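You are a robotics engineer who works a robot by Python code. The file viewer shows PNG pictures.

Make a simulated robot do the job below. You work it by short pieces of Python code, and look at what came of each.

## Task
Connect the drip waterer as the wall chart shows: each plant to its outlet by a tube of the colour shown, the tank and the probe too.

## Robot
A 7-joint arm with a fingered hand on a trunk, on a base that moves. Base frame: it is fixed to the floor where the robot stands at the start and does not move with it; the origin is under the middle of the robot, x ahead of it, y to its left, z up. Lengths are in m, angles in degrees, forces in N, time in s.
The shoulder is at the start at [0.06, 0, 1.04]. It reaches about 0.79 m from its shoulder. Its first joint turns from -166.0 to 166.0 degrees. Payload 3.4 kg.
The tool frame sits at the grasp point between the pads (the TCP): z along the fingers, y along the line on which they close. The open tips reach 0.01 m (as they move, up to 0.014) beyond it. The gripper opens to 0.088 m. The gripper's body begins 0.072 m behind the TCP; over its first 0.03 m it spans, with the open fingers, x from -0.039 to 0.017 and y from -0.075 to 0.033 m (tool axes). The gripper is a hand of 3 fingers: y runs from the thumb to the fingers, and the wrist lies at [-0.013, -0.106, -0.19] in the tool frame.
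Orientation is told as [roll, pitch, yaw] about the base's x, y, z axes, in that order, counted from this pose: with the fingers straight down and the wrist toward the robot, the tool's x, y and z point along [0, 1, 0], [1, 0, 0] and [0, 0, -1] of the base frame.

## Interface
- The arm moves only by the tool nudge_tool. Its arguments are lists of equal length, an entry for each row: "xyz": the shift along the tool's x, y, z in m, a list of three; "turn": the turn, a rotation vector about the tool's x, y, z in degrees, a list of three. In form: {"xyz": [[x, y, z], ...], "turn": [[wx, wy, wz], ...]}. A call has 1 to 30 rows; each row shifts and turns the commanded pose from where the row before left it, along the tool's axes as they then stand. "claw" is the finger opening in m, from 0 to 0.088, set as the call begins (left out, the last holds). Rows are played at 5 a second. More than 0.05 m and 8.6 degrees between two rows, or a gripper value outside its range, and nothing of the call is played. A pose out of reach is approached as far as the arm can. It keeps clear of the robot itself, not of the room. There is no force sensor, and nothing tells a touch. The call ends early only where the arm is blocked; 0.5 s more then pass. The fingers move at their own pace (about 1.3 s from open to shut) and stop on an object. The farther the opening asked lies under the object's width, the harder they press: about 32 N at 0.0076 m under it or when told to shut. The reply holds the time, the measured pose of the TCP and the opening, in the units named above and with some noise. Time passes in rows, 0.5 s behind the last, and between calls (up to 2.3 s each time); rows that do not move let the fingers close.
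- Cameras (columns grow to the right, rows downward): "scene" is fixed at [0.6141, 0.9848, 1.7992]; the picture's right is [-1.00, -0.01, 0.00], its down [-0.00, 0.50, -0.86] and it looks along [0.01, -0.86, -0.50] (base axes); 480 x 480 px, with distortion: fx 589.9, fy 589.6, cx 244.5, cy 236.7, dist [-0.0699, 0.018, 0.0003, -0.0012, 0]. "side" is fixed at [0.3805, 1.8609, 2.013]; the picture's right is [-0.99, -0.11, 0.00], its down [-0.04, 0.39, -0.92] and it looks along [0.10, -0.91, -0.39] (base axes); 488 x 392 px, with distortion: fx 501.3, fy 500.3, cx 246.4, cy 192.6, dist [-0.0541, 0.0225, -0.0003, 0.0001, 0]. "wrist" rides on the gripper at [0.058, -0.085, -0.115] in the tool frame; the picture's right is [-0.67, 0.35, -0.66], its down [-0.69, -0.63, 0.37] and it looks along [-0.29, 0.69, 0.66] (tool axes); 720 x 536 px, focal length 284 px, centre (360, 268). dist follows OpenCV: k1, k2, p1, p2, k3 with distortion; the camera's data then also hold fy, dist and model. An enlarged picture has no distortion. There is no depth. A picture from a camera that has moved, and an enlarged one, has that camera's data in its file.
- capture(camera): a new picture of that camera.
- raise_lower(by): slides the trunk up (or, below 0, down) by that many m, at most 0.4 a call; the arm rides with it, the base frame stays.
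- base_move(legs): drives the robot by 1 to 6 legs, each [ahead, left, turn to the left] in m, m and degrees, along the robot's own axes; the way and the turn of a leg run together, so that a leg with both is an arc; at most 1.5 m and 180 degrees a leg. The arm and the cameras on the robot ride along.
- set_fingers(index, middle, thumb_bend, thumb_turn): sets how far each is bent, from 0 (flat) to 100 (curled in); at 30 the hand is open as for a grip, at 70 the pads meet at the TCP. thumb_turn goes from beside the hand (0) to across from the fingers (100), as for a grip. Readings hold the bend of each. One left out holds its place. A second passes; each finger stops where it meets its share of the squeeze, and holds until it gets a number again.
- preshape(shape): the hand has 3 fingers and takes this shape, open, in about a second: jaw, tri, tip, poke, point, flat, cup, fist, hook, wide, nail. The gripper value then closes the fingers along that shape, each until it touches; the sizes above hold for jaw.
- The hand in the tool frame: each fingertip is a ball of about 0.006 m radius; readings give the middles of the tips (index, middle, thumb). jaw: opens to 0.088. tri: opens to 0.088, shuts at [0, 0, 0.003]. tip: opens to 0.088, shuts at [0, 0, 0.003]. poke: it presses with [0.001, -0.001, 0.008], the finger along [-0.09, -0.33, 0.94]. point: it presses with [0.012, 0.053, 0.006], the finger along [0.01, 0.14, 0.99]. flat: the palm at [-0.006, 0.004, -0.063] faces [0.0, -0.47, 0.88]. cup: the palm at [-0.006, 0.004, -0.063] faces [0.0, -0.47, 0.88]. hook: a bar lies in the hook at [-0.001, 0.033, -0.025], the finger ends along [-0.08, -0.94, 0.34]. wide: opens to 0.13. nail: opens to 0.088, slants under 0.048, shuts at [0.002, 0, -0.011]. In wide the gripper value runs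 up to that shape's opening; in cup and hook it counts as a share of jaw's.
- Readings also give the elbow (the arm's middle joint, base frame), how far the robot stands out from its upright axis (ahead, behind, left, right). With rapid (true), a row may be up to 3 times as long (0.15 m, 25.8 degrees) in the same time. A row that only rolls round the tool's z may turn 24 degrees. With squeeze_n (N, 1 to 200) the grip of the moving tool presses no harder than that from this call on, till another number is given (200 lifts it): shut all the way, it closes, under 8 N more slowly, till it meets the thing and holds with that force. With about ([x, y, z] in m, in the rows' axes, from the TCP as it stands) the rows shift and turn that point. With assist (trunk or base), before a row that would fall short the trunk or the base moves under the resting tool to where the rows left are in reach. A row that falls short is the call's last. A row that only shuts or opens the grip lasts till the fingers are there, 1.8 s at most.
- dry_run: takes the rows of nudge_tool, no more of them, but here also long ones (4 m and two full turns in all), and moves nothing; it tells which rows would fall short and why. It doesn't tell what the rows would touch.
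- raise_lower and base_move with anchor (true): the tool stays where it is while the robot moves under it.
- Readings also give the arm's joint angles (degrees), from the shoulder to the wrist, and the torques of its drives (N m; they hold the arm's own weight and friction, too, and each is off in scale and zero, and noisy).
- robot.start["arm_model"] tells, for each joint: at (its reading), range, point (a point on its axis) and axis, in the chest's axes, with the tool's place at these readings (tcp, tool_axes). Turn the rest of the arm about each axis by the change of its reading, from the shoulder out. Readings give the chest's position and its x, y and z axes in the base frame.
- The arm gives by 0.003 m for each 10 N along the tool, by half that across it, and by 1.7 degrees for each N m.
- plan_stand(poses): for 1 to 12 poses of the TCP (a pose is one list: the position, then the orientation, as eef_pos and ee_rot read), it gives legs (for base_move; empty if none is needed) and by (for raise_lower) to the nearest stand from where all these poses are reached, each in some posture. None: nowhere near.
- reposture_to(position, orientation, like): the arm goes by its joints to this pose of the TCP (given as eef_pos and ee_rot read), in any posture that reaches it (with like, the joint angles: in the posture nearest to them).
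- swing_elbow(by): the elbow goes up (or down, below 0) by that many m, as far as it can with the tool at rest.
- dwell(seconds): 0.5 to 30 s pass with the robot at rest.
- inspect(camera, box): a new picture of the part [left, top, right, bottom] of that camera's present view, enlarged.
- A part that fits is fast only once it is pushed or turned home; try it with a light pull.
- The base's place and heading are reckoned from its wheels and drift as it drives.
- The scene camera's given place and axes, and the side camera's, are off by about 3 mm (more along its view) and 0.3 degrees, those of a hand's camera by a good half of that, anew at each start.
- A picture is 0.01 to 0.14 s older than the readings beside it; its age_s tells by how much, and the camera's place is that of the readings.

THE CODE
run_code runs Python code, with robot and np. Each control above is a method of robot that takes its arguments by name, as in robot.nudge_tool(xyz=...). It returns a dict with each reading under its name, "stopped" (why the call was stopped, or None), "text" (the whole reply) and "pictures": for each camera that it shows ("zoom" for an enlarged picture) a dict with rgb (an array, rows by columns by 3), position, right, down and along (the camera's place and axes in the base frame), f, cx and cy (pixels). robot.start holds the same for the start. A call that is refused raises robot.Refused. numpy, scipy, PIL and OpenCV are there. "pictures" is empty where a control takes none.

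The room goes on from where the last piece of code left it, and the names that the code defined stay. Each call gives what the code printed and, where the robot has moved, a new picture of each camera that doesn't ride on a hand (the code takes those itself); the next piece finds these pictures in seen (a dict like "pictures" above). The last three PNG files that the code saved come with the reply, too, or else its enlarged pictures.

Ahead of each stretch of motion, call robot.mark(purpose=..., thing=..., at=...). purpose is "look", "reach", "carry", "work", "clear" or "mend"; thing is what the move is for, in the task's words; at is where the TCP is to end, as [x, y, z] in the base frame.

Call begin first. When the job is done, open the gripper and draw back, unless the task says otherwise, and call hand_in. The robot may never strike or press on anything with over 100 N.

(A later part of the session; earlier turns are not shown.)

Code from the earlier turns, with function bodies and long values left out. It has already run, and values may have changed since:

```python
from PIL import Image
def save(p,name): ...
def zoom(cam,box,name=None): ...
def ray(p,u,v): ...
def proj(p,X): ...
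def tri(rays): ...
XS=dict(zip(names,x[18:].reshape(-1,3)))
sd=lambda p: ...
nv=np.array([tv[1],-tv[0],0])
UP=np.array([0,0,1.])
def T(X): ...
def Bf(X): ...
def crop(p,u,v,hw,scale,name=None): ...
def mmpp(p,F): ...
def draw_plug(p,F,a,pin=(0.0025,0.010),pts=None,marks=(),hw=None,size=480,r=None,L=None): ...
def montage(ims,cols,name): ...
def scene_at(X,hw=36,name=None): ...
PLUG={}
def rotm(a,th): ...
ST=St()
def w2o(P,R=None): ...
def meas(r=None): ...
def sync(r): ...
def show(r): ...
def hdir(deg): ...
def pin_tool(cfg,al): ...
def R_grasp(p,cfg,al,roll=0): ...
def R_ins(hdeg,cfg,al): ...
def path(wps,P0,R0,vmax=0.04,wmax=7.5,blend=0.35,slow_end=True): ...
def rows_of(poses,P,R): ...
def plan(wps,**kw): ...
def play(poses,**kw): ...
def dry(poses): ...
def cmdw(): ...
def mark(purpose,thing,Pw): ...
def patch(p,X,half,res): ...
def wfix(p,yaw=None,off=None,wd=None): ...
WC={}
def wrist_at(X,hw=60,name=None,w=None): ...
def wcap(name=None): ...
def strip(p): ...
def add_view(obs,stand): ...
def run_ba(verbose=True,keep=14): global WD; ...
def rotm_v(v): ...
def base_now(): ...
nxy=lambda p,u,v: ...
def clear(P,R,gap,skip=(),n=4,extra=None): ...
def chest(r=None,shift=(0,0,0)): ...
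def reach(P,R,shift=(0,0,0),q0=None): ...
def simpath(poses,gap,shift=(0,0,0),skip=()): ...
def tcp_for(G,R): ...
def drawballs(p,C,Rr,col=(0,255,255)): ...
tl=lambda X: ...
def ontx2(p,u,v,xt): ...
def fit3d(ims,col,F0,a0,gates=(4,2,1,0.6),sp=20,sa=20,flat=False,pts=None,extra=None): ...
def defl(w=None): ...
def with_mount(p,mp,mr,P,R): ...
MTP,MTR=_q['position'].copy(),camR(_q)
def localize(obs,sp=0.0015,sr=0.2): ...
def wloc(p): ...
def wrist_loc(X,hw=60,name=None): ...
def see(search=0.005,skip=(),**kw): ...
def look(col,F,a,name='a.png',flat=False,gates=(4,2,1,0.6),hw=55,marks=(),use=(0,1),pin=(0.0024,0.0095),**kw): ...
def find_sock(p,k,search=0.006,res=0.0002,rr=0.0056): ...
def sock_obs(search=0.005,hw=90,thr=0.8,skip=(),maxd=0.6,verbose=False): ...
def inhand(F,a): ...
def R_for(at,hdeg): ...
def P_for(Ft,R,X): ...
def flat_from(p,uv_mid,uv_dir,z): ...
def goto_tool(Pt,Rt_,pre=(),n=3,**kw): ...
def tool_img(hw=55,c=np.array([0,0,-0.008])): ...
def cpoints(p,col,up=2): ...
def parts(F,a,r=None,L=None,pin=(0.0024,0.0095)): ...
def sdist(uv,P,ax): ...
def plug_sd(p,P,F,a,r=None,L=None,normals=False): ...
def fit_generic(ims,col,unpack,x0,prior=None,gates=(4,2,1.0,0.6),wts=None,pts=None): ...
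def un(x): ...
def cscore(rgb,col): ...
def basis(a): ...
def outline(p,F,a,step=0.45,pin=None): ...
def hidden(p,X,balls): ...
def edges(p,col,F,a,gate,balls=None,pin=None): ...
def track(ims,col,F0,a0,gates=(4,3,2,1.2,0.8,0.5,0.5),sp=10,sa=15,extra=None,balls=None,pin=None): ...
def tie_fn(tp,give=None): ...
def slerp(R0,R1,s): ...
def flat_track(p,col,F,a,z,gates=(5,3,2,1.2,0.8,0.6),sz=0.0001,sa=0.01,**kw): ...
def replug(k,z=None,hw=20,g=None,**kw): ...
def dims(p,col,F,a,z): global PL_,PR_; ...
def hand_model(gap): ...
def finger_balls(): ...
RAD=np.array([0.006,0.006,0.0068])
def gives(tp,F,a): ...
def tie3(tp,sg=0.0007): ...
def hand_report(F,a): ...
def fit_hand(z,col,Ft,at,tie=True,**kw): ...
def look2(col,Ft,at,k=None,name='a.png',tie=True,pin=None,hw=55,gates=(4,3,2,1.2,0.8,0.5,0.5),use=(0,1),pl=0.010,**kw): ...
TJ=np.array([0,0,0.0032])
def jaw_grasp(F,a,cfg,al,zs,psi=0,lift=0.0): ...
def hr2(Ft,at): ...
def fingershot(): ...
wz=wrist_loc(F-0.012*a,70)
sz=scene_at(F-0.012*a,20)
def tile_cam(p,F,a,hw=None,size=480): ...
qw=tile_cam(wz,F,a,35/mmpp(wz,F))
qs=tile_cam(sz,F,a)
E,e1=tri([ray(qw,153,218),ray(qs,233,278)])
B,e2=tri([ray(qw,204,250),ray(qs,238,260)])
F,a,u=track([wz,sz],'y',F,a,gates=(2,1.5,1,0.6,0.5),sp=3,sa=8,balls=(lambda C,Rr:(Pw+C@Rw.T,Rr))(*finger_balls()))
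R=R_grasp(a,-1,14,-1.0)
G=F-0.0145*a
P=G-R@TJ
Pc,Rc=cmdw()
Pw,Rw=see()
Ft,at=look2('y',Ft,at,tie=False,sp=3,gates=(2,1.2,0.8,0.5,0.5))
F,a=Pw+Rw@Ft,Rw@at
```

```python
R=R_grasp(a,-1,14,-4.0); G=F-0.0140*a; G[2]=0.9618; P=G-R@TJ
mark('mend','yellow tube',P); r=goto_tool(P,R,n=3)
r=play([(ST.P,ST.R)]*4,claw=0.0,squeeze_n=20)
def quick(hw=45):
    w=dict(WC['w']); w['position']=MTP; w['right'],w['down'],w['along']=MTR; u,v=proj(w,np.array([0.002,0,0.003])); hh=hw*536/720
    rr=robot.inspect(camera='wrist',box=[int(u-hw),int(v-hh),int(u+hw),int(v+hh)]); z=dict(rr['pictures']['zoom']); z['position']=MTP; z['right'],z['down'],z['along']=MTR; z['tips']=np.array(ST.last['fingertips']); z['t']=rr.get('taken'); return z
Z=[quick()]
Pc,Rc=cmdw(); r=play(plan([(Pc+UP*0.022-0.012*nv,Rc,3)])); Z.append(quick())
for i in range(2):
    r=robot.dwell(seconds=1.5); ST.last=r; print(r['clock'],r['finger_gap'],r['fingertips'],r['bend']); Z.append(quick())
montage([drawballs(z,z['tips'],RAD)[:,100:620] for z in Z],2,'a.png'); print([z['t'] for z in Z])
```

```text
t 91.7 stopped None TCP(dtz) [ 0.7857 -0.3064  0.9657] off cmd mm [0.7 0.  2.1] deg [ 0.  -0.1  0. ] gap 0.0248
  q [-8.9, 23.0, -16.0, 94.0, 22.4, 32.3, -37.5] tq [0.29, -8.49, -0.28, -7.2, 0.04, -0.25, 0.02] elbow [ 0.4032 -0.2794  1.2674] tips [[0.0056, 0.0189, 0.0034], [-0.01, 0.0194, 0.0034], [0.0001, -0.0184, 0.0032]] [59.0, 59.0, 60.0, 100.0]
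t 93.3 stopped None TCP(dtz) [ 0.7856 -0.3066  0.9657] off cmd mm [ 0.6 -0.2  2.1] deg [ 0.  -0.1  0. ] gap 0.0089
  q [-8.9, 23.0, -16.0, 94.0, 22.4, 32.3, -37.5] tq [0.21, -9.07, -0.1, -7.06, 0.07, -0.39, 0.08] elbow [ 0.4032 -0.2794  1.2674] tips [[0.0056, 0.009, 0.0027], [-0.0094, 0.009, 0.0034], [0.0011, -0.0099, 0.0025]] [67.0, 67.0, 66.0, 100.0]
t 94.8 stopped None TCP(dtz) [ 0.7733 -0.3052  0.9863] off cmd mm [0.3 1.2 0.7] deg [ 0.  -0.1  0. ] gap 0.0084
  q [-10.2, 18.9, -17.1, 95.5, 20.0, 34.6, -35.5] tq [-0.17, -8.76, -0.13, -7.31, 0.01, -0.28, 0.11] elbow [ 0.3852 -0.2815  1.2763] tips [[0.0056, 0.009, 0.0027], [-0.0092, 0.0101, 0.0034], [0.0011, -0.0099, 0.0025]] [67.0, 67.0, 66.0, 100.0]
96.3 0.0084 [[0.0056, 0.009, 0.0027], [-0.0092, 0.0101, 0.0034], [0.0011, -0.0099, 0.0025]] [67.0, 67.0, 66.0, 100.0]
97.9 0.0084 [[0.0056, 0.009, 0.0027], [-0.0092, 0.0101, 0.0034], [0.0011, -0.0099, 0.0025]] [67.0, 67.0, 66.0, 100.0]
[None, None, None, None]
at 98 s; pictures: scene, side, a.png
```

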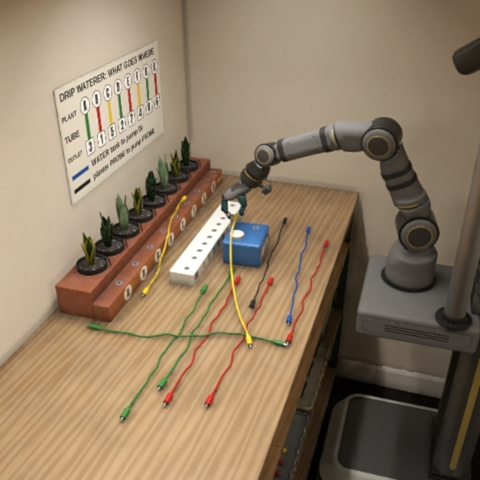

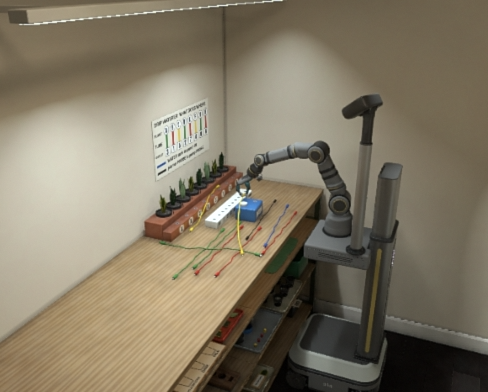

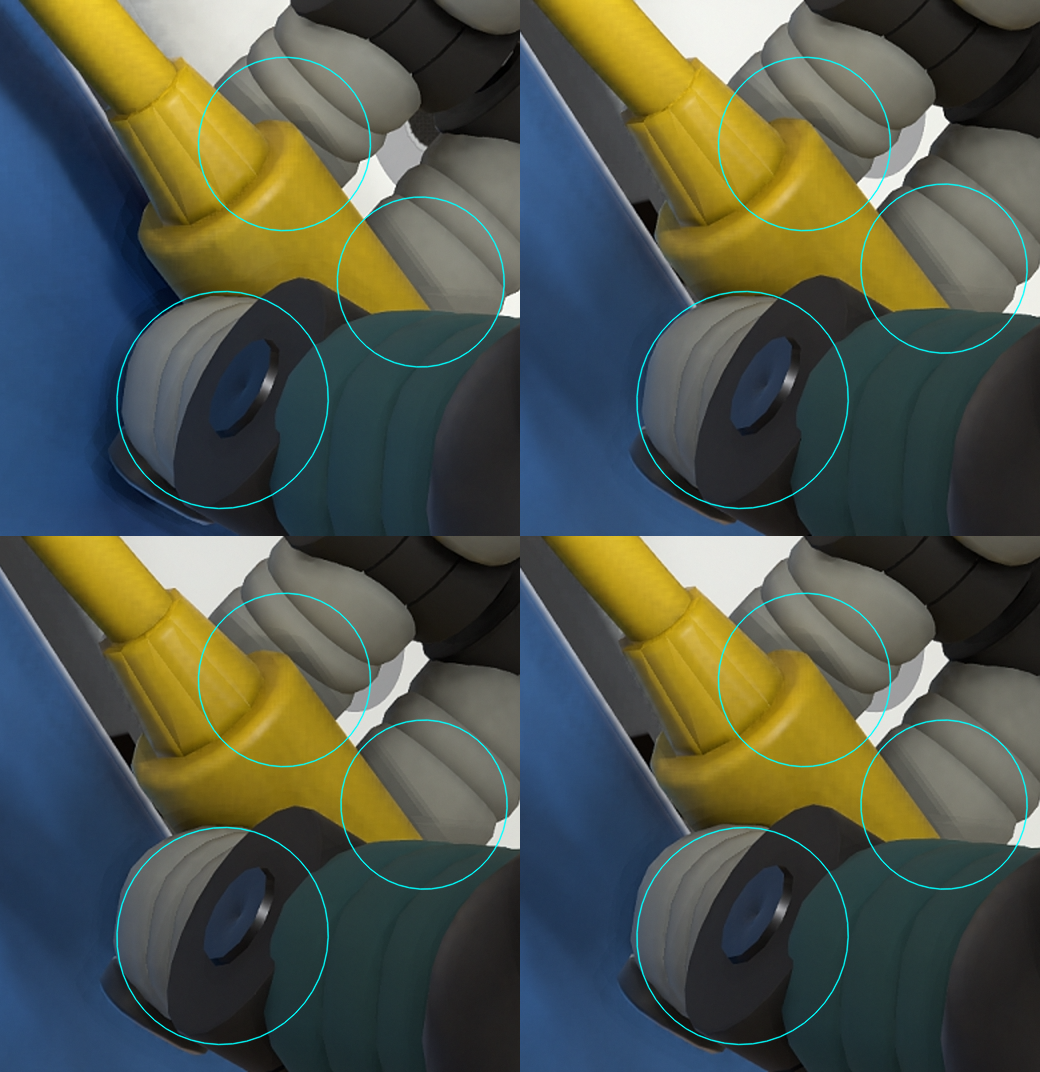

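```python
at=pin_tool(-1,13); Ft=TJ+0.014*at
Ft,at,i1=fit_hand(Z[-1],'y',Ft,at,sp=2,sa=6,gates=(2,1.2,0.8,0.5,0.5))
Pc,Rc=cmdw(); Ri=R_for(pin_tool(-1,14),88); mark('carry','yellow tube to outlet 5',XS['5']+UP*0.016)
R1=slerp(Rc,Ri,0.6); G1=Bf([0.772,-0.30,0.995])
ps=plan([(G1-R1@TJ,R1)],wmax=6); print(simpath(ps,0.012)); r=play(ps); Z=[Z[-1],quick()]
for i in range(2):
    r=robot.dwell(seconds=1.0); ST.last=r; print(r['clock'],r['finger_gap'],r['fingertips'],r['bend']); Z.append(quick())
montage([drawballs(z,z['tips'],RAD)[:,100:620] for z in Z],2,'a.png'); _=scene_at(G1,22,'b.png')
```

```text
in hand F [-0.016  -0.0008  0.0068] a [-0.9616 -0.0477  0.2704] alpha 15.7 behind [22.3  8.  17.2] outward [-1.9  1.4 -0.5] give [-3.5 -1.8 -3.4] sd [0.57 0.61 0.56 5.25 1.24] [41]
(10, [('itip-tank', 20.8), ('mtip-tank', 21.5), ('ttip-tank', 21.9), ('mid-tank', 27.2)], [17, 28, -5, 93, 69, 58, -52], 0.0)
t 100.5 stopped None TCP(dtz) [ 0.7723 -0.301   0.9998] off cmd mm [0.2 1.1 2.5] deg [ 0.  0. -0.] gap 0.0084
  q [15.1, 27.7, -7.7, 93.1, 69.7, 58.7, -51.7] tq [0.36, -9.93, 0.6, -6.41, 0.47, 0.27, 0.03] elbow [ 0.4135 -0.3349  1.2525] tips [[0.0056, 0.009, 0.0027], [-0.0092, 0.0101, 0.0034], [0.0011, -0.0099, 0.0025]] [67.0, 67.0, 66.0, 100.0]
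101.5 0.0084 [[0.0056, 0.009, 0.0027], [-0.0092, 0.0101, 0.0034], [0.0011, -0.0099, 0.0025]] [67.0, 67.0, 66.0, 100.0]
102.5 0.0084 [[0.0056, 0.009, 0.0027], [-0.0092, 0.0101, 0.0034], [0.0011, -0.0099, 0.0025]] [67.0, 67.0, 66.0, 100.0]
at 103 s; pictures: scene, side, a.png, b.png
```

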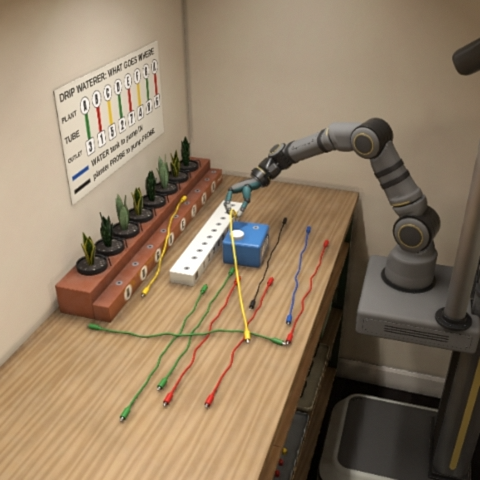

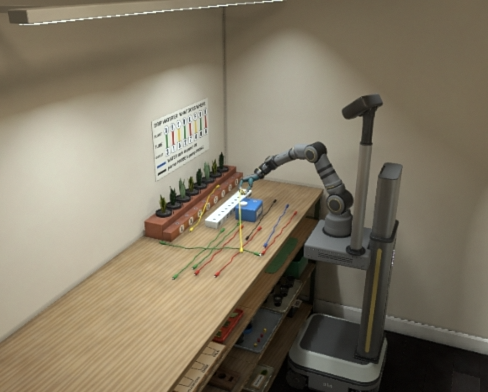

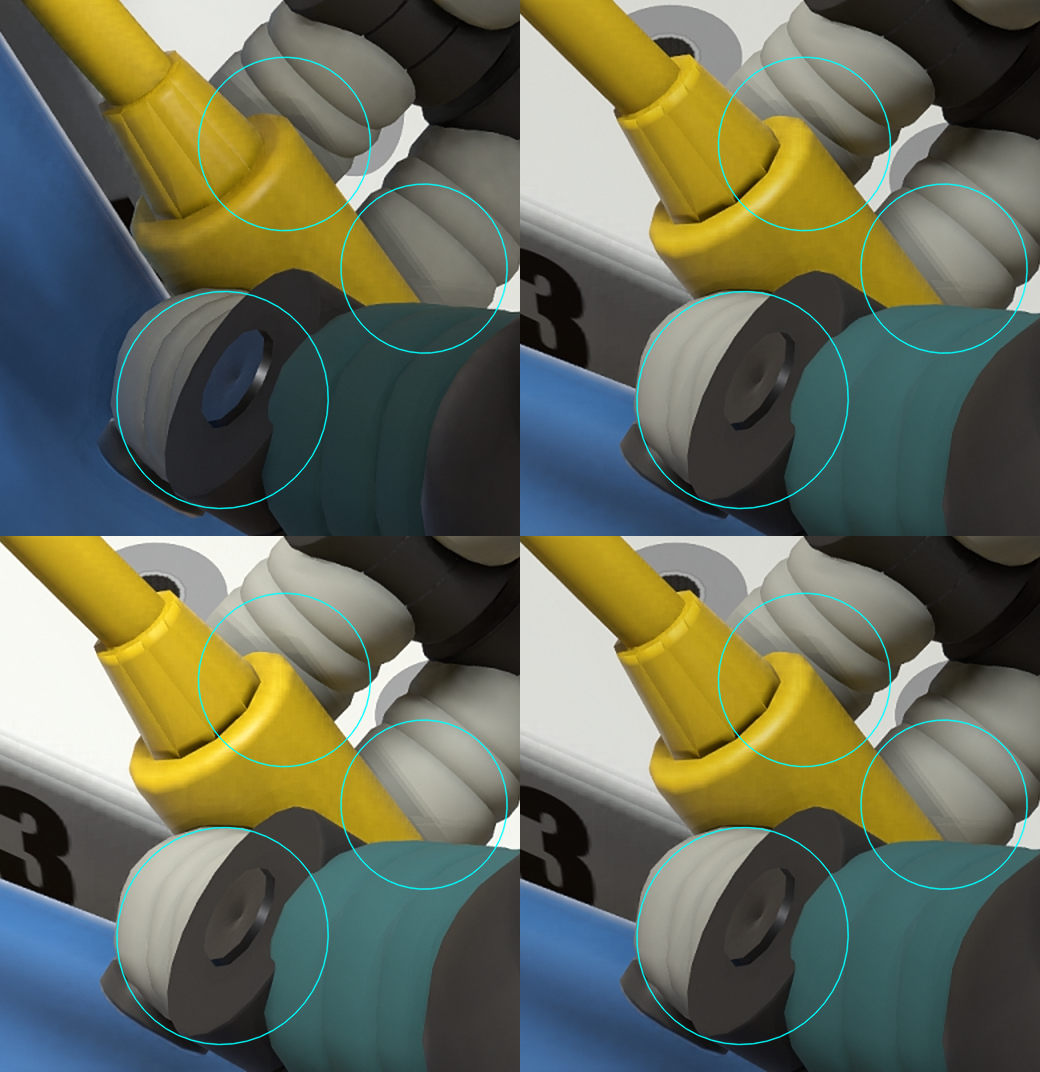

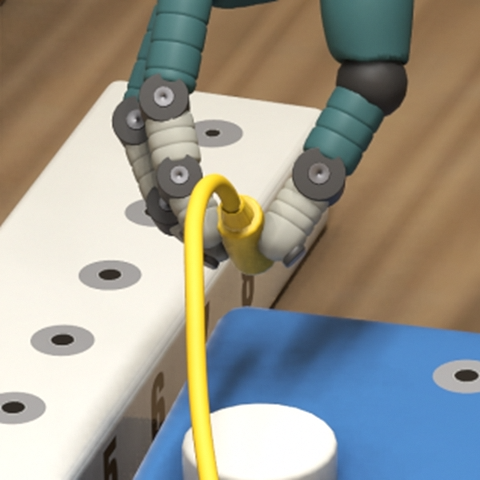

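```python
see(); Ft,at=look2('y',Ft,at,sp=2,sa=6,gates=(2,1.2,0.8,0.5,0.5),name='b.png')
for h in(75,85,95):
    Ri=R_for(at,h); P=P_for(Ft,Ri,XS['5']); print(h,clear(P,Ri,0.008,n=5),reach(P,Ri)[0])
Ri=R_for(at,85); Ph_=P_for(Ft,Ri,XS['5']+UP*0.020); Pc,Rc=cmdw()
ps=plan([(Ph_+UP*0.03,slerp(Rc,Ri,0.95)),(Ph_,Ri,2)],wmax=6); print(simpath(ps,0.008)); 
r=play(ps); see(); Ft,at=look2('y',Ft,at,'5',sp=3,sa=6,gates=(3,2,1.2,0.8,0.5,0.5)); wcap('c.png')
```

```text
loc ['T', '2', '1', 'IN', 'D', 'C', 'B', 'A'] cost 1.0 tool-reading mm [-1.3 -1.  -1.8] tool-cmd [-1.2  0.2  0.6] sd [0.12 0.14 0.37] rot [0.08 0.06 0.11]
in hand F [-0.0138  0.0005  0.0062] a [-0.9821 -0.0356  0.1848] alpha 10.7 behind [20.   5.4 15. ] outward [-0.2  1.9  0.9] give [-4.7 -2.9 -2.3] sd [0.46 0.25 0.3  2.21 2.63] [48, 9]
  F [ 0.7724 -0.3077  0.984 ] a [ 0.0413 -0.5902 -0.8062]
75 [('palm-pump', -2.3), ('mtip-pump', -0.5), ('mid-pump', -0.4), ('ttip-pump', 6.8), ('thumb-pump', 8.5)] 0.47
85 [('palm-pump', -3.3), ('mtip-pump', -0.5), ('mid-pump', -0.4), ('flange-pump', 6.0), ('ttip-pump', 6.8)] 0.507
95 [('flange-pump', -9.8), ('palm-pump', -3.8), ('mtip-pump', -0.5), ('mid-pump', -0.4), ('ttip-pump', 6.8)] 0.545
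(9, [('palm-pump', 16.7), ('mtip-pump', 19.5), ('flange-pump', 19.5), ('mid-pump', 19.6), ('thumb-tank', 22.9)], [27, 58, 2, 72, 94, 72, -48], 0.0)
t 105.0 stopped None TCP(dtz) [ 0.8438 -0.3252  0.9559] off cmd mm [0.  0.7 1.3] deg [ 0.  -0.1  0. ] gap 0.0074
  q [27.0, 58.3, 2.9, 71.6, 93.3, 71.0, -47.8] tq [0.12, -11.77, 1.22, -6.27, 0.42, 0.71, 0.0] elbow [ 0.4851 -0.3977  1.1494] tips [[0.0099, 0.0057, 0.0022], [-0.0079, 0.0091, 0.0023], [0.0002, -0.0125, 0.0028]] [70.0, 69.0, 66.0, 100.0]
loc ['4', '3', 'F', '2'] cost 0.9 tool-reading mm [-0.3 -0.5 -1.2] tool-cmd [-0.3  0.2  0.1] sd [0.15 0.26 0.2 ] rot [0.18 0.05 0.03]
in hand F [-0.0123 -0.0014  0.004 ] a [-0.9764  0.106   0.1879] alpha 10.9 behind [21.3  3.5 13.6] outward [-2.4  0.8 -1.2] give [-2.8 -1.6 -3.5] sd [0.06 0.09 0.09 0.49 0.34] [50, 77]
  pin tip - socket mm [-1.03 -1.57 12.02] face - socket [-2.43 -1.52 21.92] tilt deg [ 8.  -0.3]
at 105 s; pictures: scene, side, b.png, a.png, c.png
```

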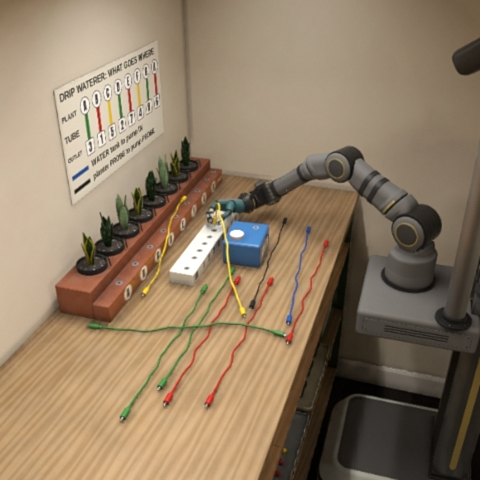

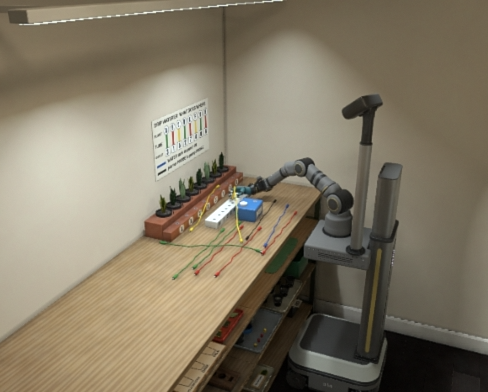

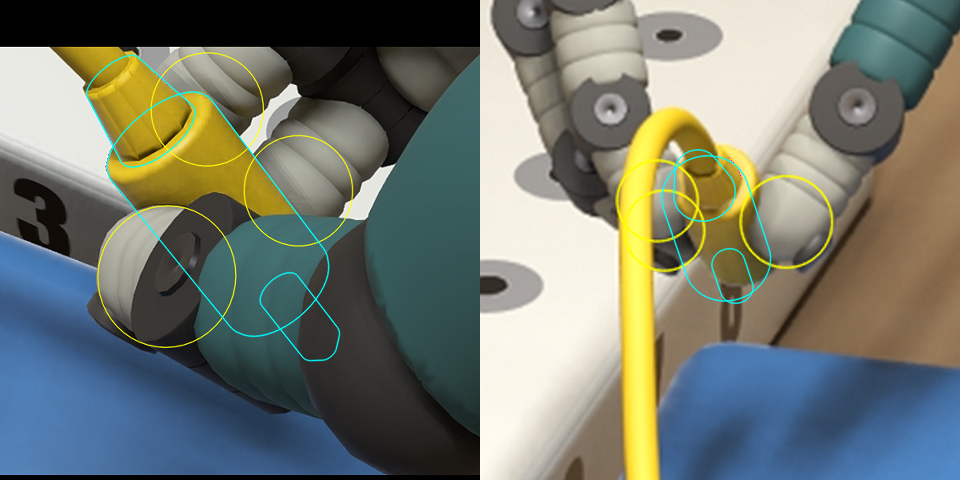

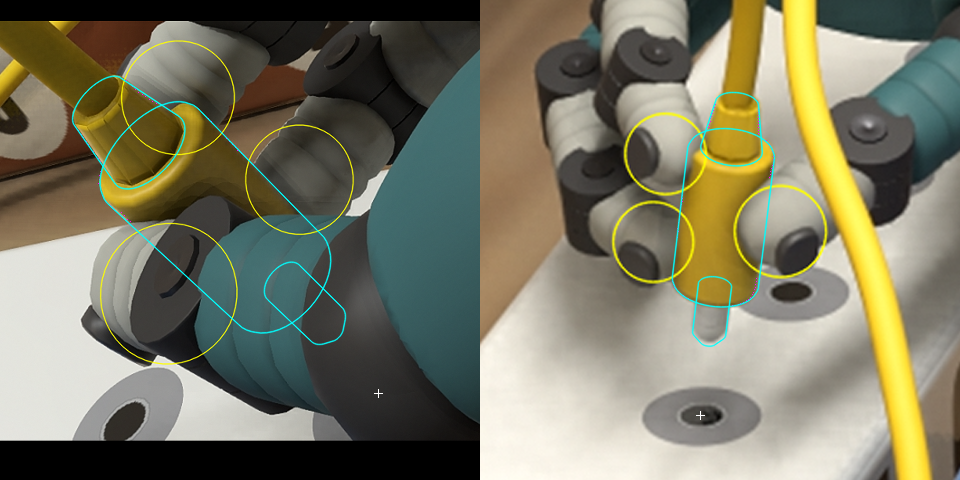

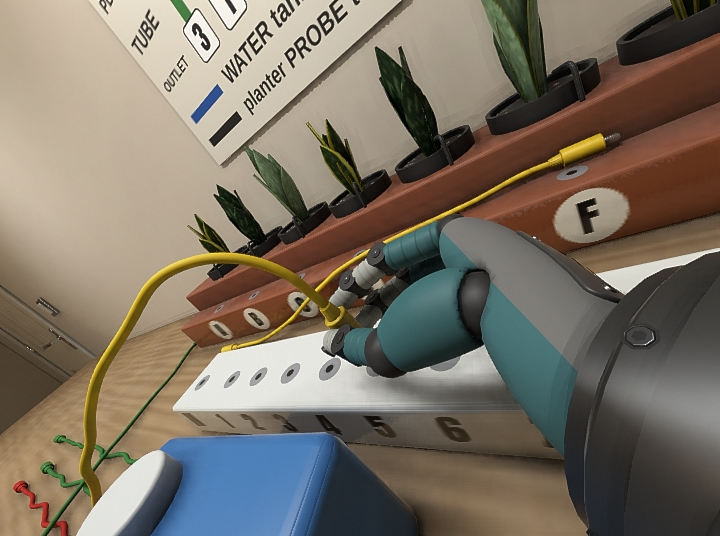

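```python
Pw,Rw=WC['tool']; F,a=Pw+Rw@Ft,Rw@at
sz=scene_at(F-0.008*a,10); dz=sd(zoom('side',[int(v) for v in (lambda u:(u[0]-9,u[1]-7,u[0]+9,u[1]+7))(np.array([247,201]))]))
q=tile_cam(sz,F,a,24/mmpp(sz,F),720); save(q,'a.png'); qs=q
wz=WC['wz']; qw=tile_cam(wz,F-0.014*a,a,16/mmpp(wz,F),720); save(qw,'b.png')
Image.fromarray(draw_plug(sz,F,a,hw=24/mmpp(sz,F),size=720,pin=(0.0025,0.01))).save('c.png')
```

```text
at 105 s; pictures: a.png, b.png, c.png
```

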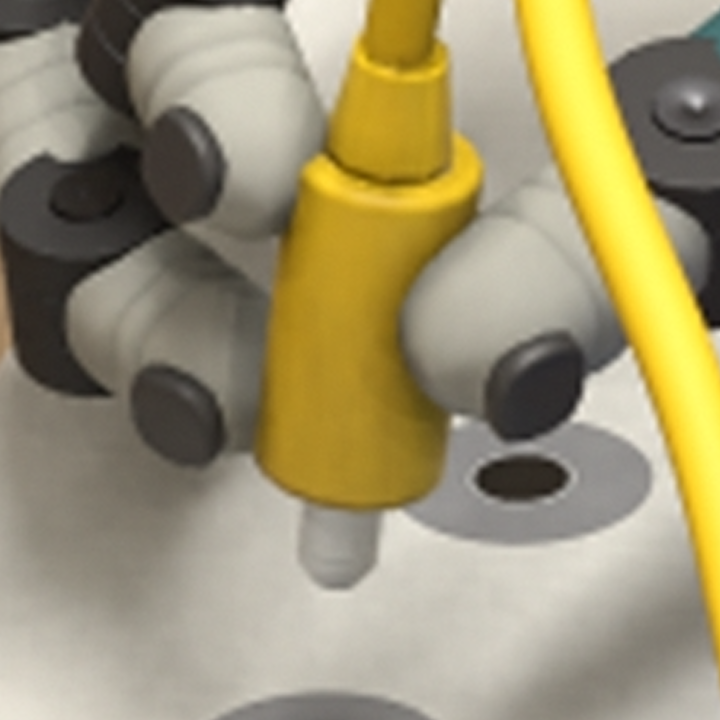

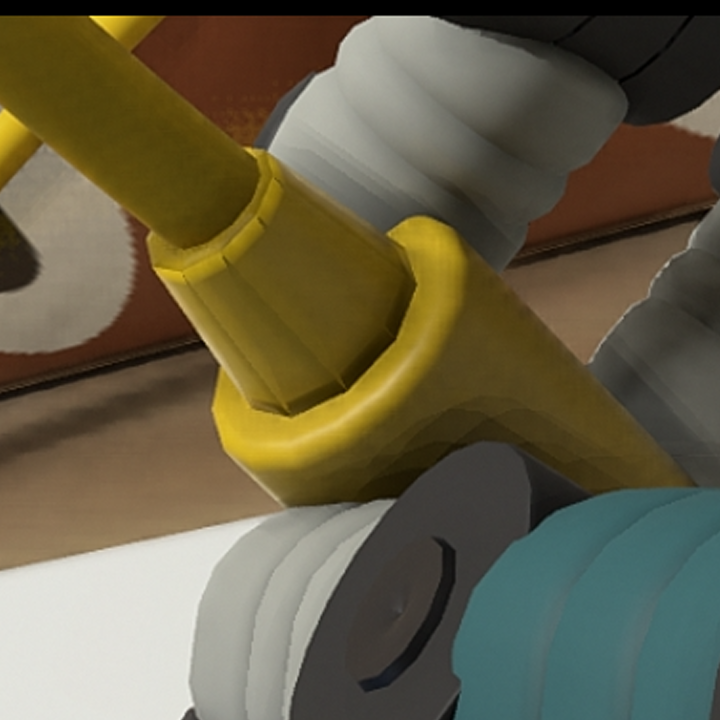

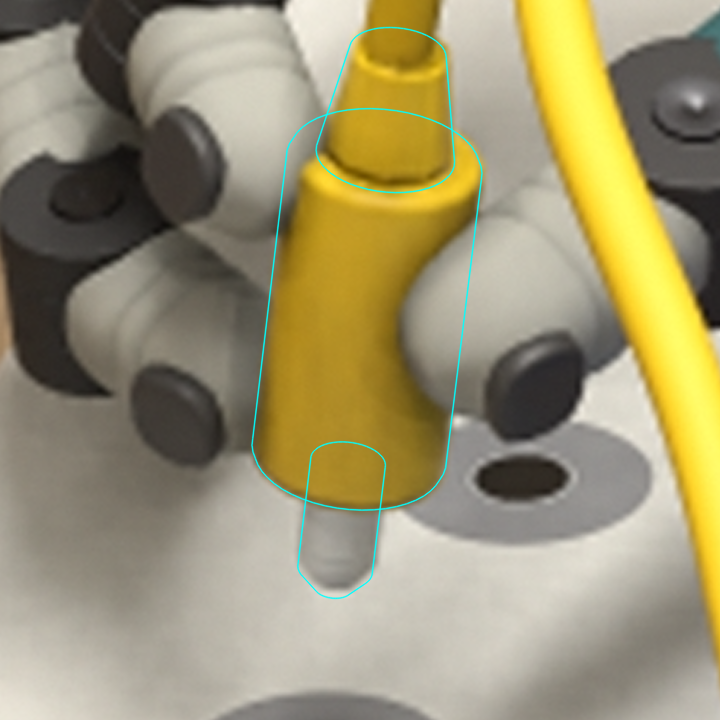

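```python
PIN=0.0095
def aim(k,Ft,at,gap,lean=0.0,pl=None):
    """tool pose that has the pin tip `gap` over socket k, plug upright (lean: extra pitch of the hand)"""
    Pw,Rw=WC['tool']; a=Rw@at; v=np.cross(a,-UP); R=rotm_v(v/max(np.linalg.norm(v),1e-9)*np.arcsin(min(1,np.linalg.norm(v))))@Rw
    if lean:
        hd=R@np.array([0.1,0.42,0.9]); hd[2]=0; hd/=np.linalg.norm(hd); R=rotm(np.cross(UP,hd),np.radians(lean))@R
    return XS[k]+UP*gap-R@(Ft+(pl or PIN)*at),R
P,R=aim('5',Ft,at,-PIN,2); print(clear(P,R,0.008,n=5))
P,R=aim('5',Ft,at,0.002,2); r=goto_tool(P,R,n=3)
see(); Ft,at=look2('y',Ft,at,'5',sp=2,sa=5,gates=(2,1.2,0.8,0.5,0.5),pl=PIN)
```

```text
[('mid-pump', -5.9), ('mtip-pump', -4.2), ('palm-pump', -3.0), ('ttip-pump', 6.2), ('flange-pump', 8.4)]
t 106.7 stopped None TCP(dtz) [ 0.8479 -0.3239  0.9452] off cmd mm [-0.5 -0.2  1.2] deg [-0.1  0.1  0.4] gap 0.0066
  q [24.5, 58.0, 0.0, 69.2, 88.1, 68.3, -37.1] tq [-0.04, -12.59, 0.71, -6.41, 0.4, 0.57, 0.06] elbow [ 0.4882 -0.3924  1.1509] tips [[0.0099, 0.0057, 0.0022], [-0.009, 0.0075, 0.0031], [0.0028, -0.0121, 0.0029]] [70.0, 69.0, 66.0, 100.0]
loc ['3', 'F', 'E', '2', 'D', '1', 'IN', 'C'] cost 3.6 tool-reading mm [-0.5  0.3 -1. ] tool-cmd [-1.1  0.   0.2] sd [0.13 0.19 0.14] rot [ 0.1   0.05 -0.02]
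in hand F [-0.0114 -0.002   0.0043] a [-0.9753  0.0722  0.2085] alpha 12.1 behind [20.6  1.9 14.9] outward [-2.4  0.7 -1.6] give [-3.  -2.8 -4.1] sd [0.06 0.11 0.08 0.54 0.33] [42, 74]
  pin tip - socket mm [-1.55  0.57  3.05] face - socket [-1.09  0.66 12.54] tilt deg [-2.8 -0.6]
at 107 s; pictures: scene, side, a.png
```

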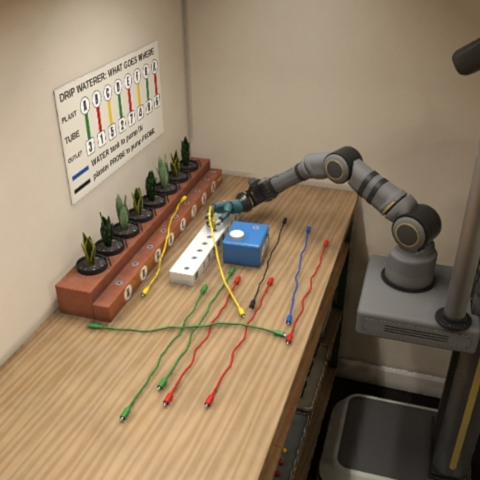

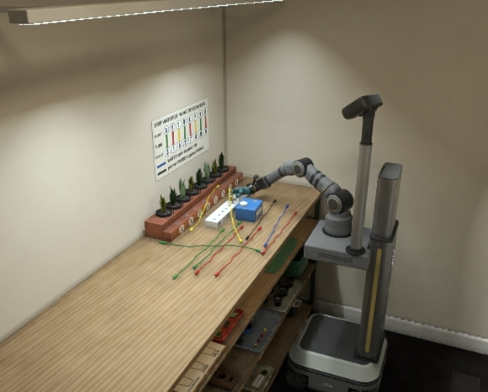

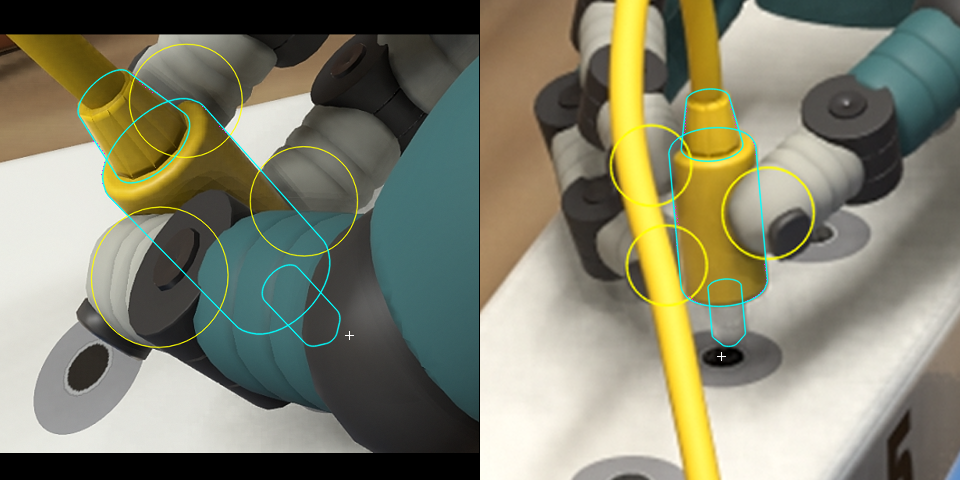

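```python
P1,R1=aim('5',Ft,at,0.001,2); P2,R2=aim('5',Ft,at,-0.005,3); P3,R3=aim('5',Ft,at,-PIN-0.001,5)
mark('work','yellow tube into outlet 5',P3)
r=goto_tool(P3,R3,pre=[(P1,R1,1.5),(P2,R2,2.5)],n=2.5)
see(); Ft,at=look2('y',Ft,at,'5',sp=3,sa=6,gates=(3,2,1.2,0.8,0.5,0.5),pl=PIN); _=scene_at(XS['5']+UP*0.012,12,'b.png')
```

```text
t 108.9 stopped None TCP(dtz) [ 0.8496 -0.3221  0.9353] off cmd mm [-0.2  0.8  4.8] deg [ 0.2 -0.3  0.3] gap 0.0069
  q [23.7, 58.2, -0.6, 69.0, 87.3, 66.5, -39.1] tq [-0.05, -8.25, -0.56, -2.79, -0.83, -0.63, -0.25] elbow [ 0.4895 -0.389   1.1492] tips [[0.0108, 0.0069, 0.0021], [-0.009, 0.0075, 0.0031], [0.0049, -0.0115, 0.0038]] [69.0, 69.0, 66.0, 99.0]
loc ['4', '3'] cost 0.8 tool-reading mm [-0.2 -0.7 -0.3] tool-cmd [-0.5  0.2  4.5] sd [0.7  0.64 0.7 ] rot [ 0.08 -0.02  0.03]
in hand F [-0.0094 -0.0029  0.0035] a [-0.9813 -0.0042  0.1925] alpha 11.1 behind [20.1  0.5 13.9] outward [-2.5  0.3 -3. ] give [-2.4 -2.1 -4.2] sd [0.07 0.13 0.11 0.57 0.4 ] [47, 55]
  pin tip - socket mm [-0.74  0.08 -3.97] face - socket [0.34 0.81 5.44] tilt deg [-6.5 -4.4]
at 109 s; pictures: scene, side, a.png, b.png
```

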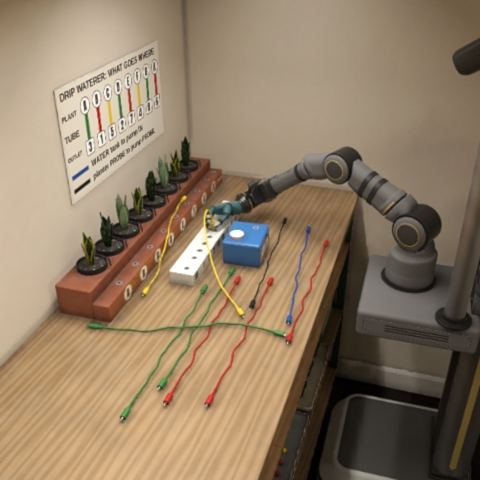

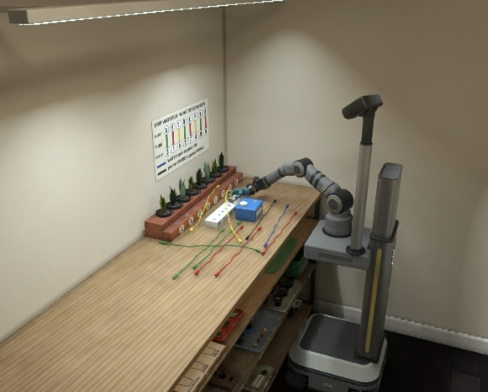

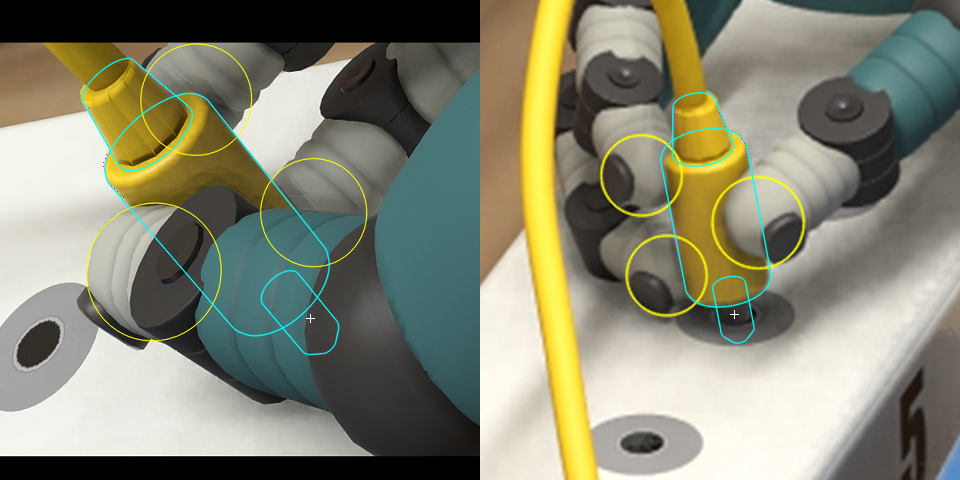

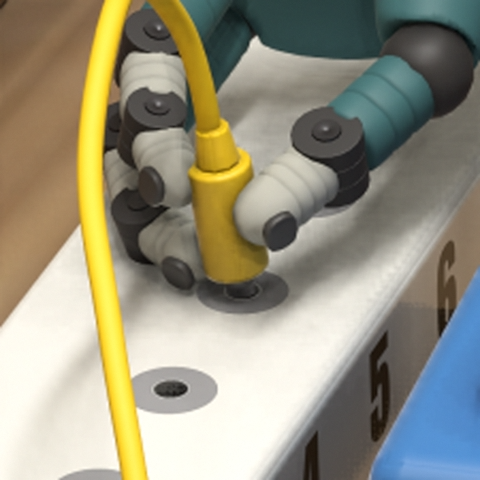

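```python
Pc,Rc=cmdw(); r=play(plan([(Pc+UP*0.003,Rc,1)]))
r=robot.set_fingers(middle=32); ST.last=r; show(r)
see(); Ft,at=look2('y',Ft,at,'5',sp=3,sa=6,gates=(3,2,1.2,0.8,0.5,0.5),pl=PIN,tie=False); _=scene_at(XS['5']+UP*0.012,12,'b.png')
```

```text
t 110.1 stopped None TCP(dtz) [ 0.8491 -0.3221  0.9355] off cmd mm [-0.7  0.8  2. ] deg [ 0.1 -0.2  0.2] gap 0.0076
  q [23.7, 57.8, -0.6, 69.5, 87.2, 66.3, -39.1] tq [-0.16, -9.9, 0.49, -3.81, -0.39, 0.24, -0.06] elbow [ 0.4878 -0.3867  1.1506] tips [[0.0047, 0.0099, 0.0041], [-0.0081, 0.0084, 0.0032], [0.0049, -0.0084, 0.0022]] [67.0, 68.0, 67.0, 99.0]
t 111.4 stopped None TCP(dtz) [ 0.8468 -0.3215  0.9362] off cmd mm [-3.   1.4  2.7] deg [ 0.3 -0.2  0.4] gap 0.0033
  q [23.6, 57.6, -0.6, 69.9, 87.1, 66.4, -39.2] tq [0.8, -10.63, 0.08, -5.65, 0.47, -1.38, -0.09] elbow [ 0.4869 -0.3866  1.1479] tips [[0.0053, 0.0113, 0.0031], [-0.0065, 0.0344, 0.0046], [0.0053, -0.0075, 0.0003]] [65.0, 43.0, 65.0, 100.0]
loc ['4', '3', 'F', 'E', '2', '1', 'D', 'IN', 'C', 'B'] cost 4.3 tool-reading mm [-0.5  0.  -0.9] tool-cmd [-3.5  1.3  1.8] sd [0.11 0.13 0.12] rot [0.02 0.08 0.05]
in hand F [-0.0074 -0.0001  0.0033] a [-0.9721 -0.0624  0.2261] alpha 13.1 behind [13.1  2.7 12.6] outward [-2.7 -1.4  0.1] give [-1.6 21.9 -5.1] sd [0.07 0.57 0.34 1.81 0.96] [2, 87]
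  pin tip - socket mm [-1.39  1.69 -1.96] face - socket [0.27 2.08 7.39] tilt deg [-10.   -2.3]
at 112 s; pictures: scene, side, a.png, b.png
```

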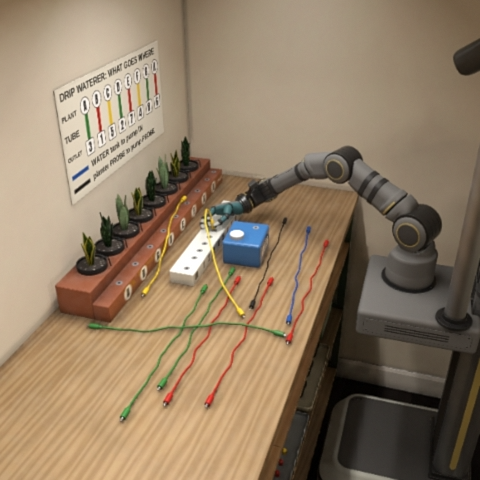

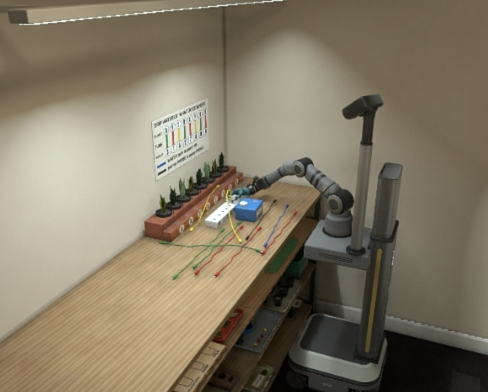

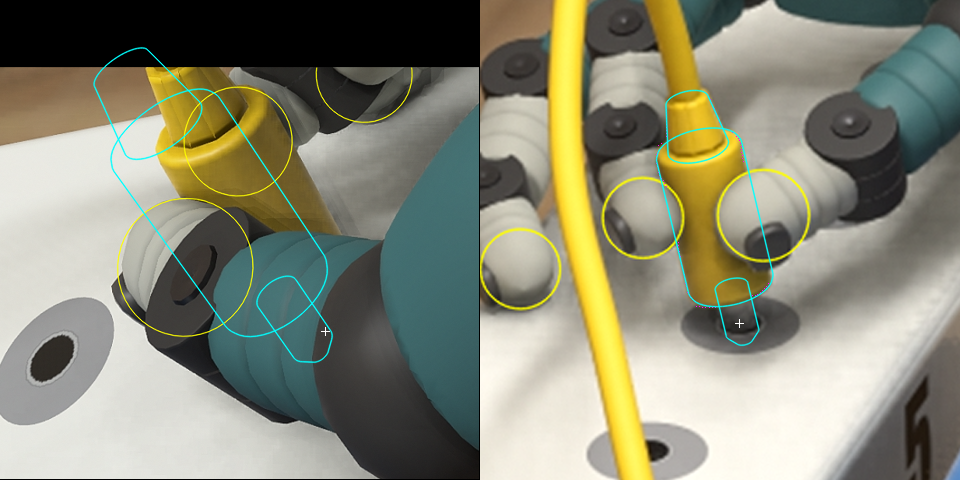

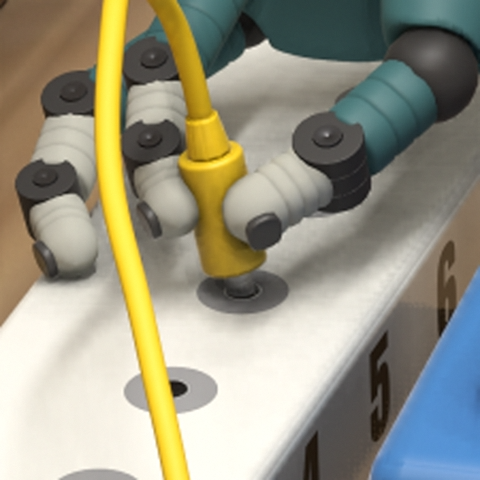

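```python
see(); Ft,at=look2('y',Ft+np.array([0,0.001,-0.002]),at,'5',sp=4,sa=6,gates=(5,4,3,2,1.2,0.8,0.5,0.5),pl=PIN,tie=False,hw=70)
```

```text
loc ['4', '3', 'F', 'E', '2', '1', 'D', 'IN', 'C', 'B'] cost 4.4 tool-reading mm [-0.5  0.  -0.9] tool-cmd [-3.5  1.3  1.8] sd [0.11 0.13 0.12] rot [0.01 0.1  0.05]
in hand F [-0.0099  0.0013  0.0013] a [-0.9569 -0.0922  0.2756] alpha 16.1 behind [15.   5.4 14. ] outward [-6.  -4.2 -3.3] give [-2.  20.5 -2.6] sd [0.06 0.12 0.08 0.56 0.34] [52, 84]
  pin tip - socket mm [-0.62 -0.59 -3.93] face - socket [ 1.27 -0.71  5.37] tilt deg [-11.4   0.7]
at 112 s; pictures: a.png
```

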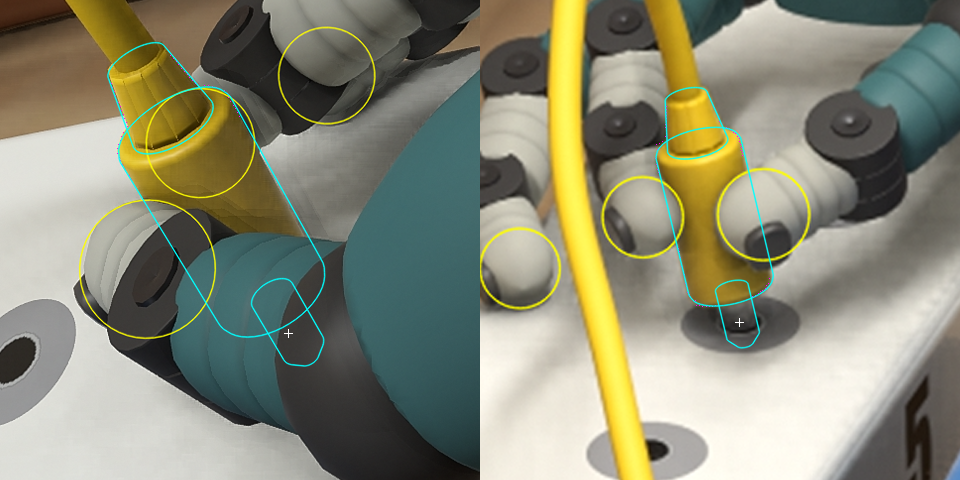

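```python
def goto_free(wps,off,**kw):
    """wps: wanted true tool poses; off: the arm's unloaded offset (tool - command)"""
    return play(plan([(w[0]-off,)+tuple(w[1:]) for w in wps]),**kw)
def pitch_y(P,R,piv_t,deg):
    y=R[:,1]; piv=P+R@piv_t; s=np.sign((rotm(y,0.1)@R[:,2]-R[:,2])@-UP); M=rotm(y,s*np.radians(deg)); return piv+M@(P-piv),M@R
off=Bf([-0.0008,0.0,0.0002]); piv=np.array([0.005,0.002,-0.002])
P1,R1=pitch_y(*aim('5',Ft,at,-0.004),piv,5); P2,R2=pitch_y(*aim('5',Ft,at,-PIN-0.002),piv,12)
print(clear(P1,R1,0.008,n=5),clear(P2,R2,0.008,n=5))
mark('work','yellow tube into outlet 5',P2); r=goto_free([(P1,R1,3),(P2,R2,4)],off)
Pw,Rw=see(); Ft,at=inhand(XS['5']+0.001*UP,-UP); Ft,at=look2('y',Ft,at,'5',sp=4,sa=8,gates=(4,3,2,1.2,0.8,0.5,0.5),pl=PIN,tie=False,hw=70); _=scene_at(XS['5']+UP*0.012,12,'b.png')
```

```text
[('mtip-pump', 0.4), ('mid-pump', 2.2), ('ttip-pump', 6.1), ('thumb-pump', 8.8), ('palm-pump', 13.2)] [('mtip-pump', -7.0), ('mid-pump', -4.6), ('ttip-pump', -1.7), ('thumb-pump', 1.8), ('itip-pump', 5.3)]
t 114.0 stopped None TCP(dtz) [ 0.8427 -0.3186  0.9308] off cmd mm [-1.   3.2  3.3] deg [-0.1 -0.2  0.4] gap 0.0
  q [21.8, 52.0, -2.1, 78.1, 91.1, 61.7, -58.4] tq [2.24, -9.31, -2.31, -4.3, -0.11, -1.81, -0.23] elbow [ 0.4814 -0.3765  1.1732] tips [[0.0052, 0.0077, 0.0028], [-0.006, 0.0477, 0.0027], [0.0057, 0.0, -0.0009]] [70.0, 32.0, 79.0, 100.0]
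loc ['4', '3', '2', 'E', '1', 'F', 'IN', 'C', 'B'] cost 2.9 tool-reading mm [-1.4 -0.2 -0.3] tool-cmd [-2.5  3.   3.1] sd [0.12 0.13 0.12] rot [0.03 0.04 0.09]
in hand F [-0.0088  0.0006 -0.0026] a [-0.7976 -0.253   0.5476] alpha 34.5 behind [10.  11.2 10.5] outward [-12.3  -5.9  -9.6] give [ 0.7 33.6 -3.1] sd [0.1  0.19 0.22 0.76 0.51] [31, 39]
  pin tip - socket mm [-4.61 -1.73 -5.15] face - socket [-3.15 -2.86  4.17] tilt deg [-8.8  6.8]
at 114 s; pictures: scene, side, a.png, b.png
```

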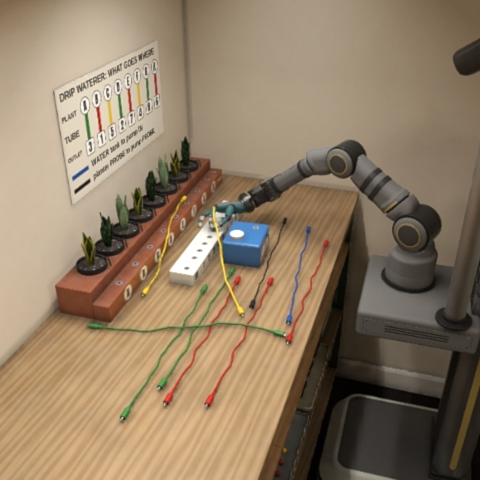

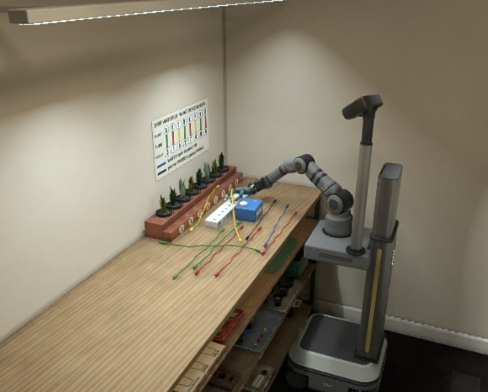

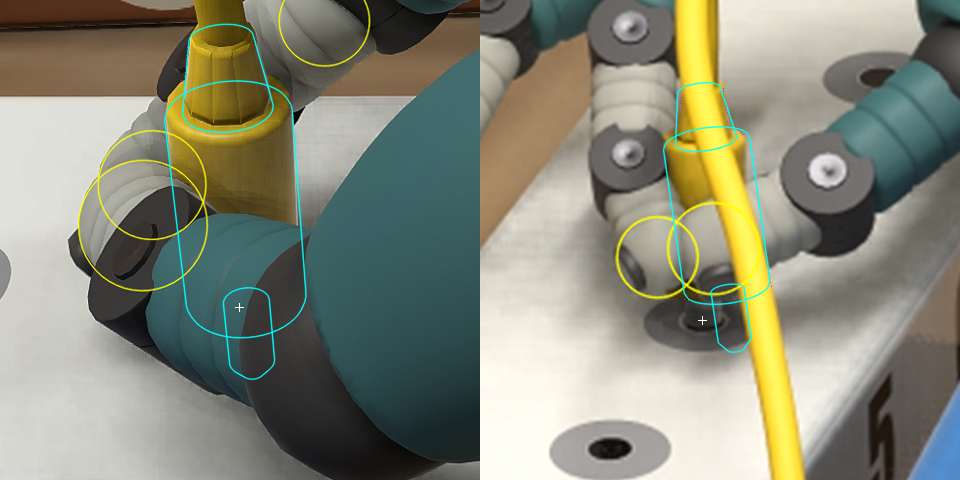

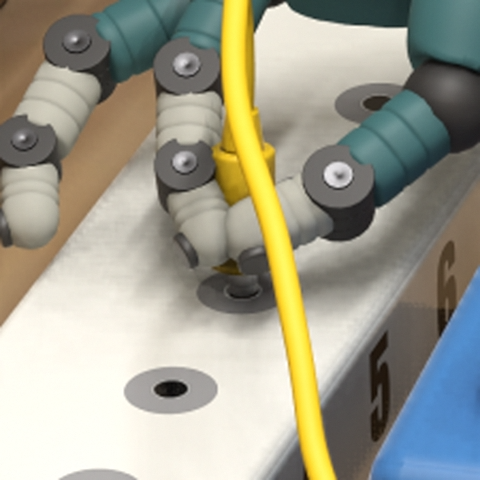

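```python
Pw,Rw=WC['tool']; mark('mend','yellow tube in outlet 5',Pw)
r=goto_free([(Pw+UP*0.0005,Rw,1.5)],off)
r=robot.set_fingers(index=54,thumb_bend=54); ST.last=r; show(r)
Pw,Rw=see(); Ft,at=inhand(XS['5']+0.005*UP,-UP); Ft,at=look2('y',Ft,at,'5',sp=6,sa=15,gates=(5,4,3,2,1.2,0.8,0.5,0.5),pl=PIN,tie=False,hw=70); _=scene_at(XS['5']+UP*0.012,12,'b.png'); wcap('c.png')
```

```text
t 115.1 stopped None TCP(dtz) [ 0.843  -0.3162  0.9338] off cmd mm [1.  2.6 3. ] deg [-0.3 -0.  -0. ] gap 0.0
  q [21.6, 51.5, -2.1, 78.7, 91.0, 61.4, -58.5] tq [1.53, -11.83, -0.48, -6.22, 0.53, -0.37, -0.09] elbow [ 0.4799 -0.3802  1.1762] tips [[0.0052, 0.0077, 0.0028], [-0.006, 0.0477, 0.0027], [0.0047, -0.0005, -0.0017]] [70.0, 32.0, 80.0, 100.0]
t 116.4 stopped None TCP(dtz) [ 0.8418 -0.3177  0.932 ] off cmd mm [-0.2  1.1  1.2] deg [-0.3 -0.  -0.1] gap 0.0339
  q [21.7, 51.6, -2.1, 78.5, 91.0, 61.5, -58.4] tq [0.24, -11.47, 0.85, -6.06, 0.37, 0.62, 0.03] elbow [ 0.4799 -0.3802  1.1762] tips [[0.0054, 0.0235, 0.0032], [-0.0091, 0.0483, 0.0037], [-0.003, -0.0251, 0.0025]] [54.0, 32.0, 52.0, 100.0]
loc ['4', '3', '2', 'E', '1', 'F', 'IN', 'C'] cost 2.7 tool-reading mm [-0.4 -1.4 -0.6] tool-cmd [-0.6 -0.3  0.6] sd [0.11 0.13 0.14] rot [ 0.1   0.07 -0.04]
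in hand F [-0.0081  0.0028 -0.0006] a [-0.8502 -0.0639  0.5226] alpha 31.6 behind [10.8 -0.2  0.9] outward [-10.3  -3.1  -5.3] give [10.  33.2 15.2] sd [0.05 0.1  0.09 0.44 0.37] [50, 125]
  pin tip - socket mm [-0.33 -0.72 -4.57] face - socket [-0.65 -1.26  4.91] tilt deg [1.9 3.2]
at 117 s; pictures: scene, side, a.png, b.png, c.png
```

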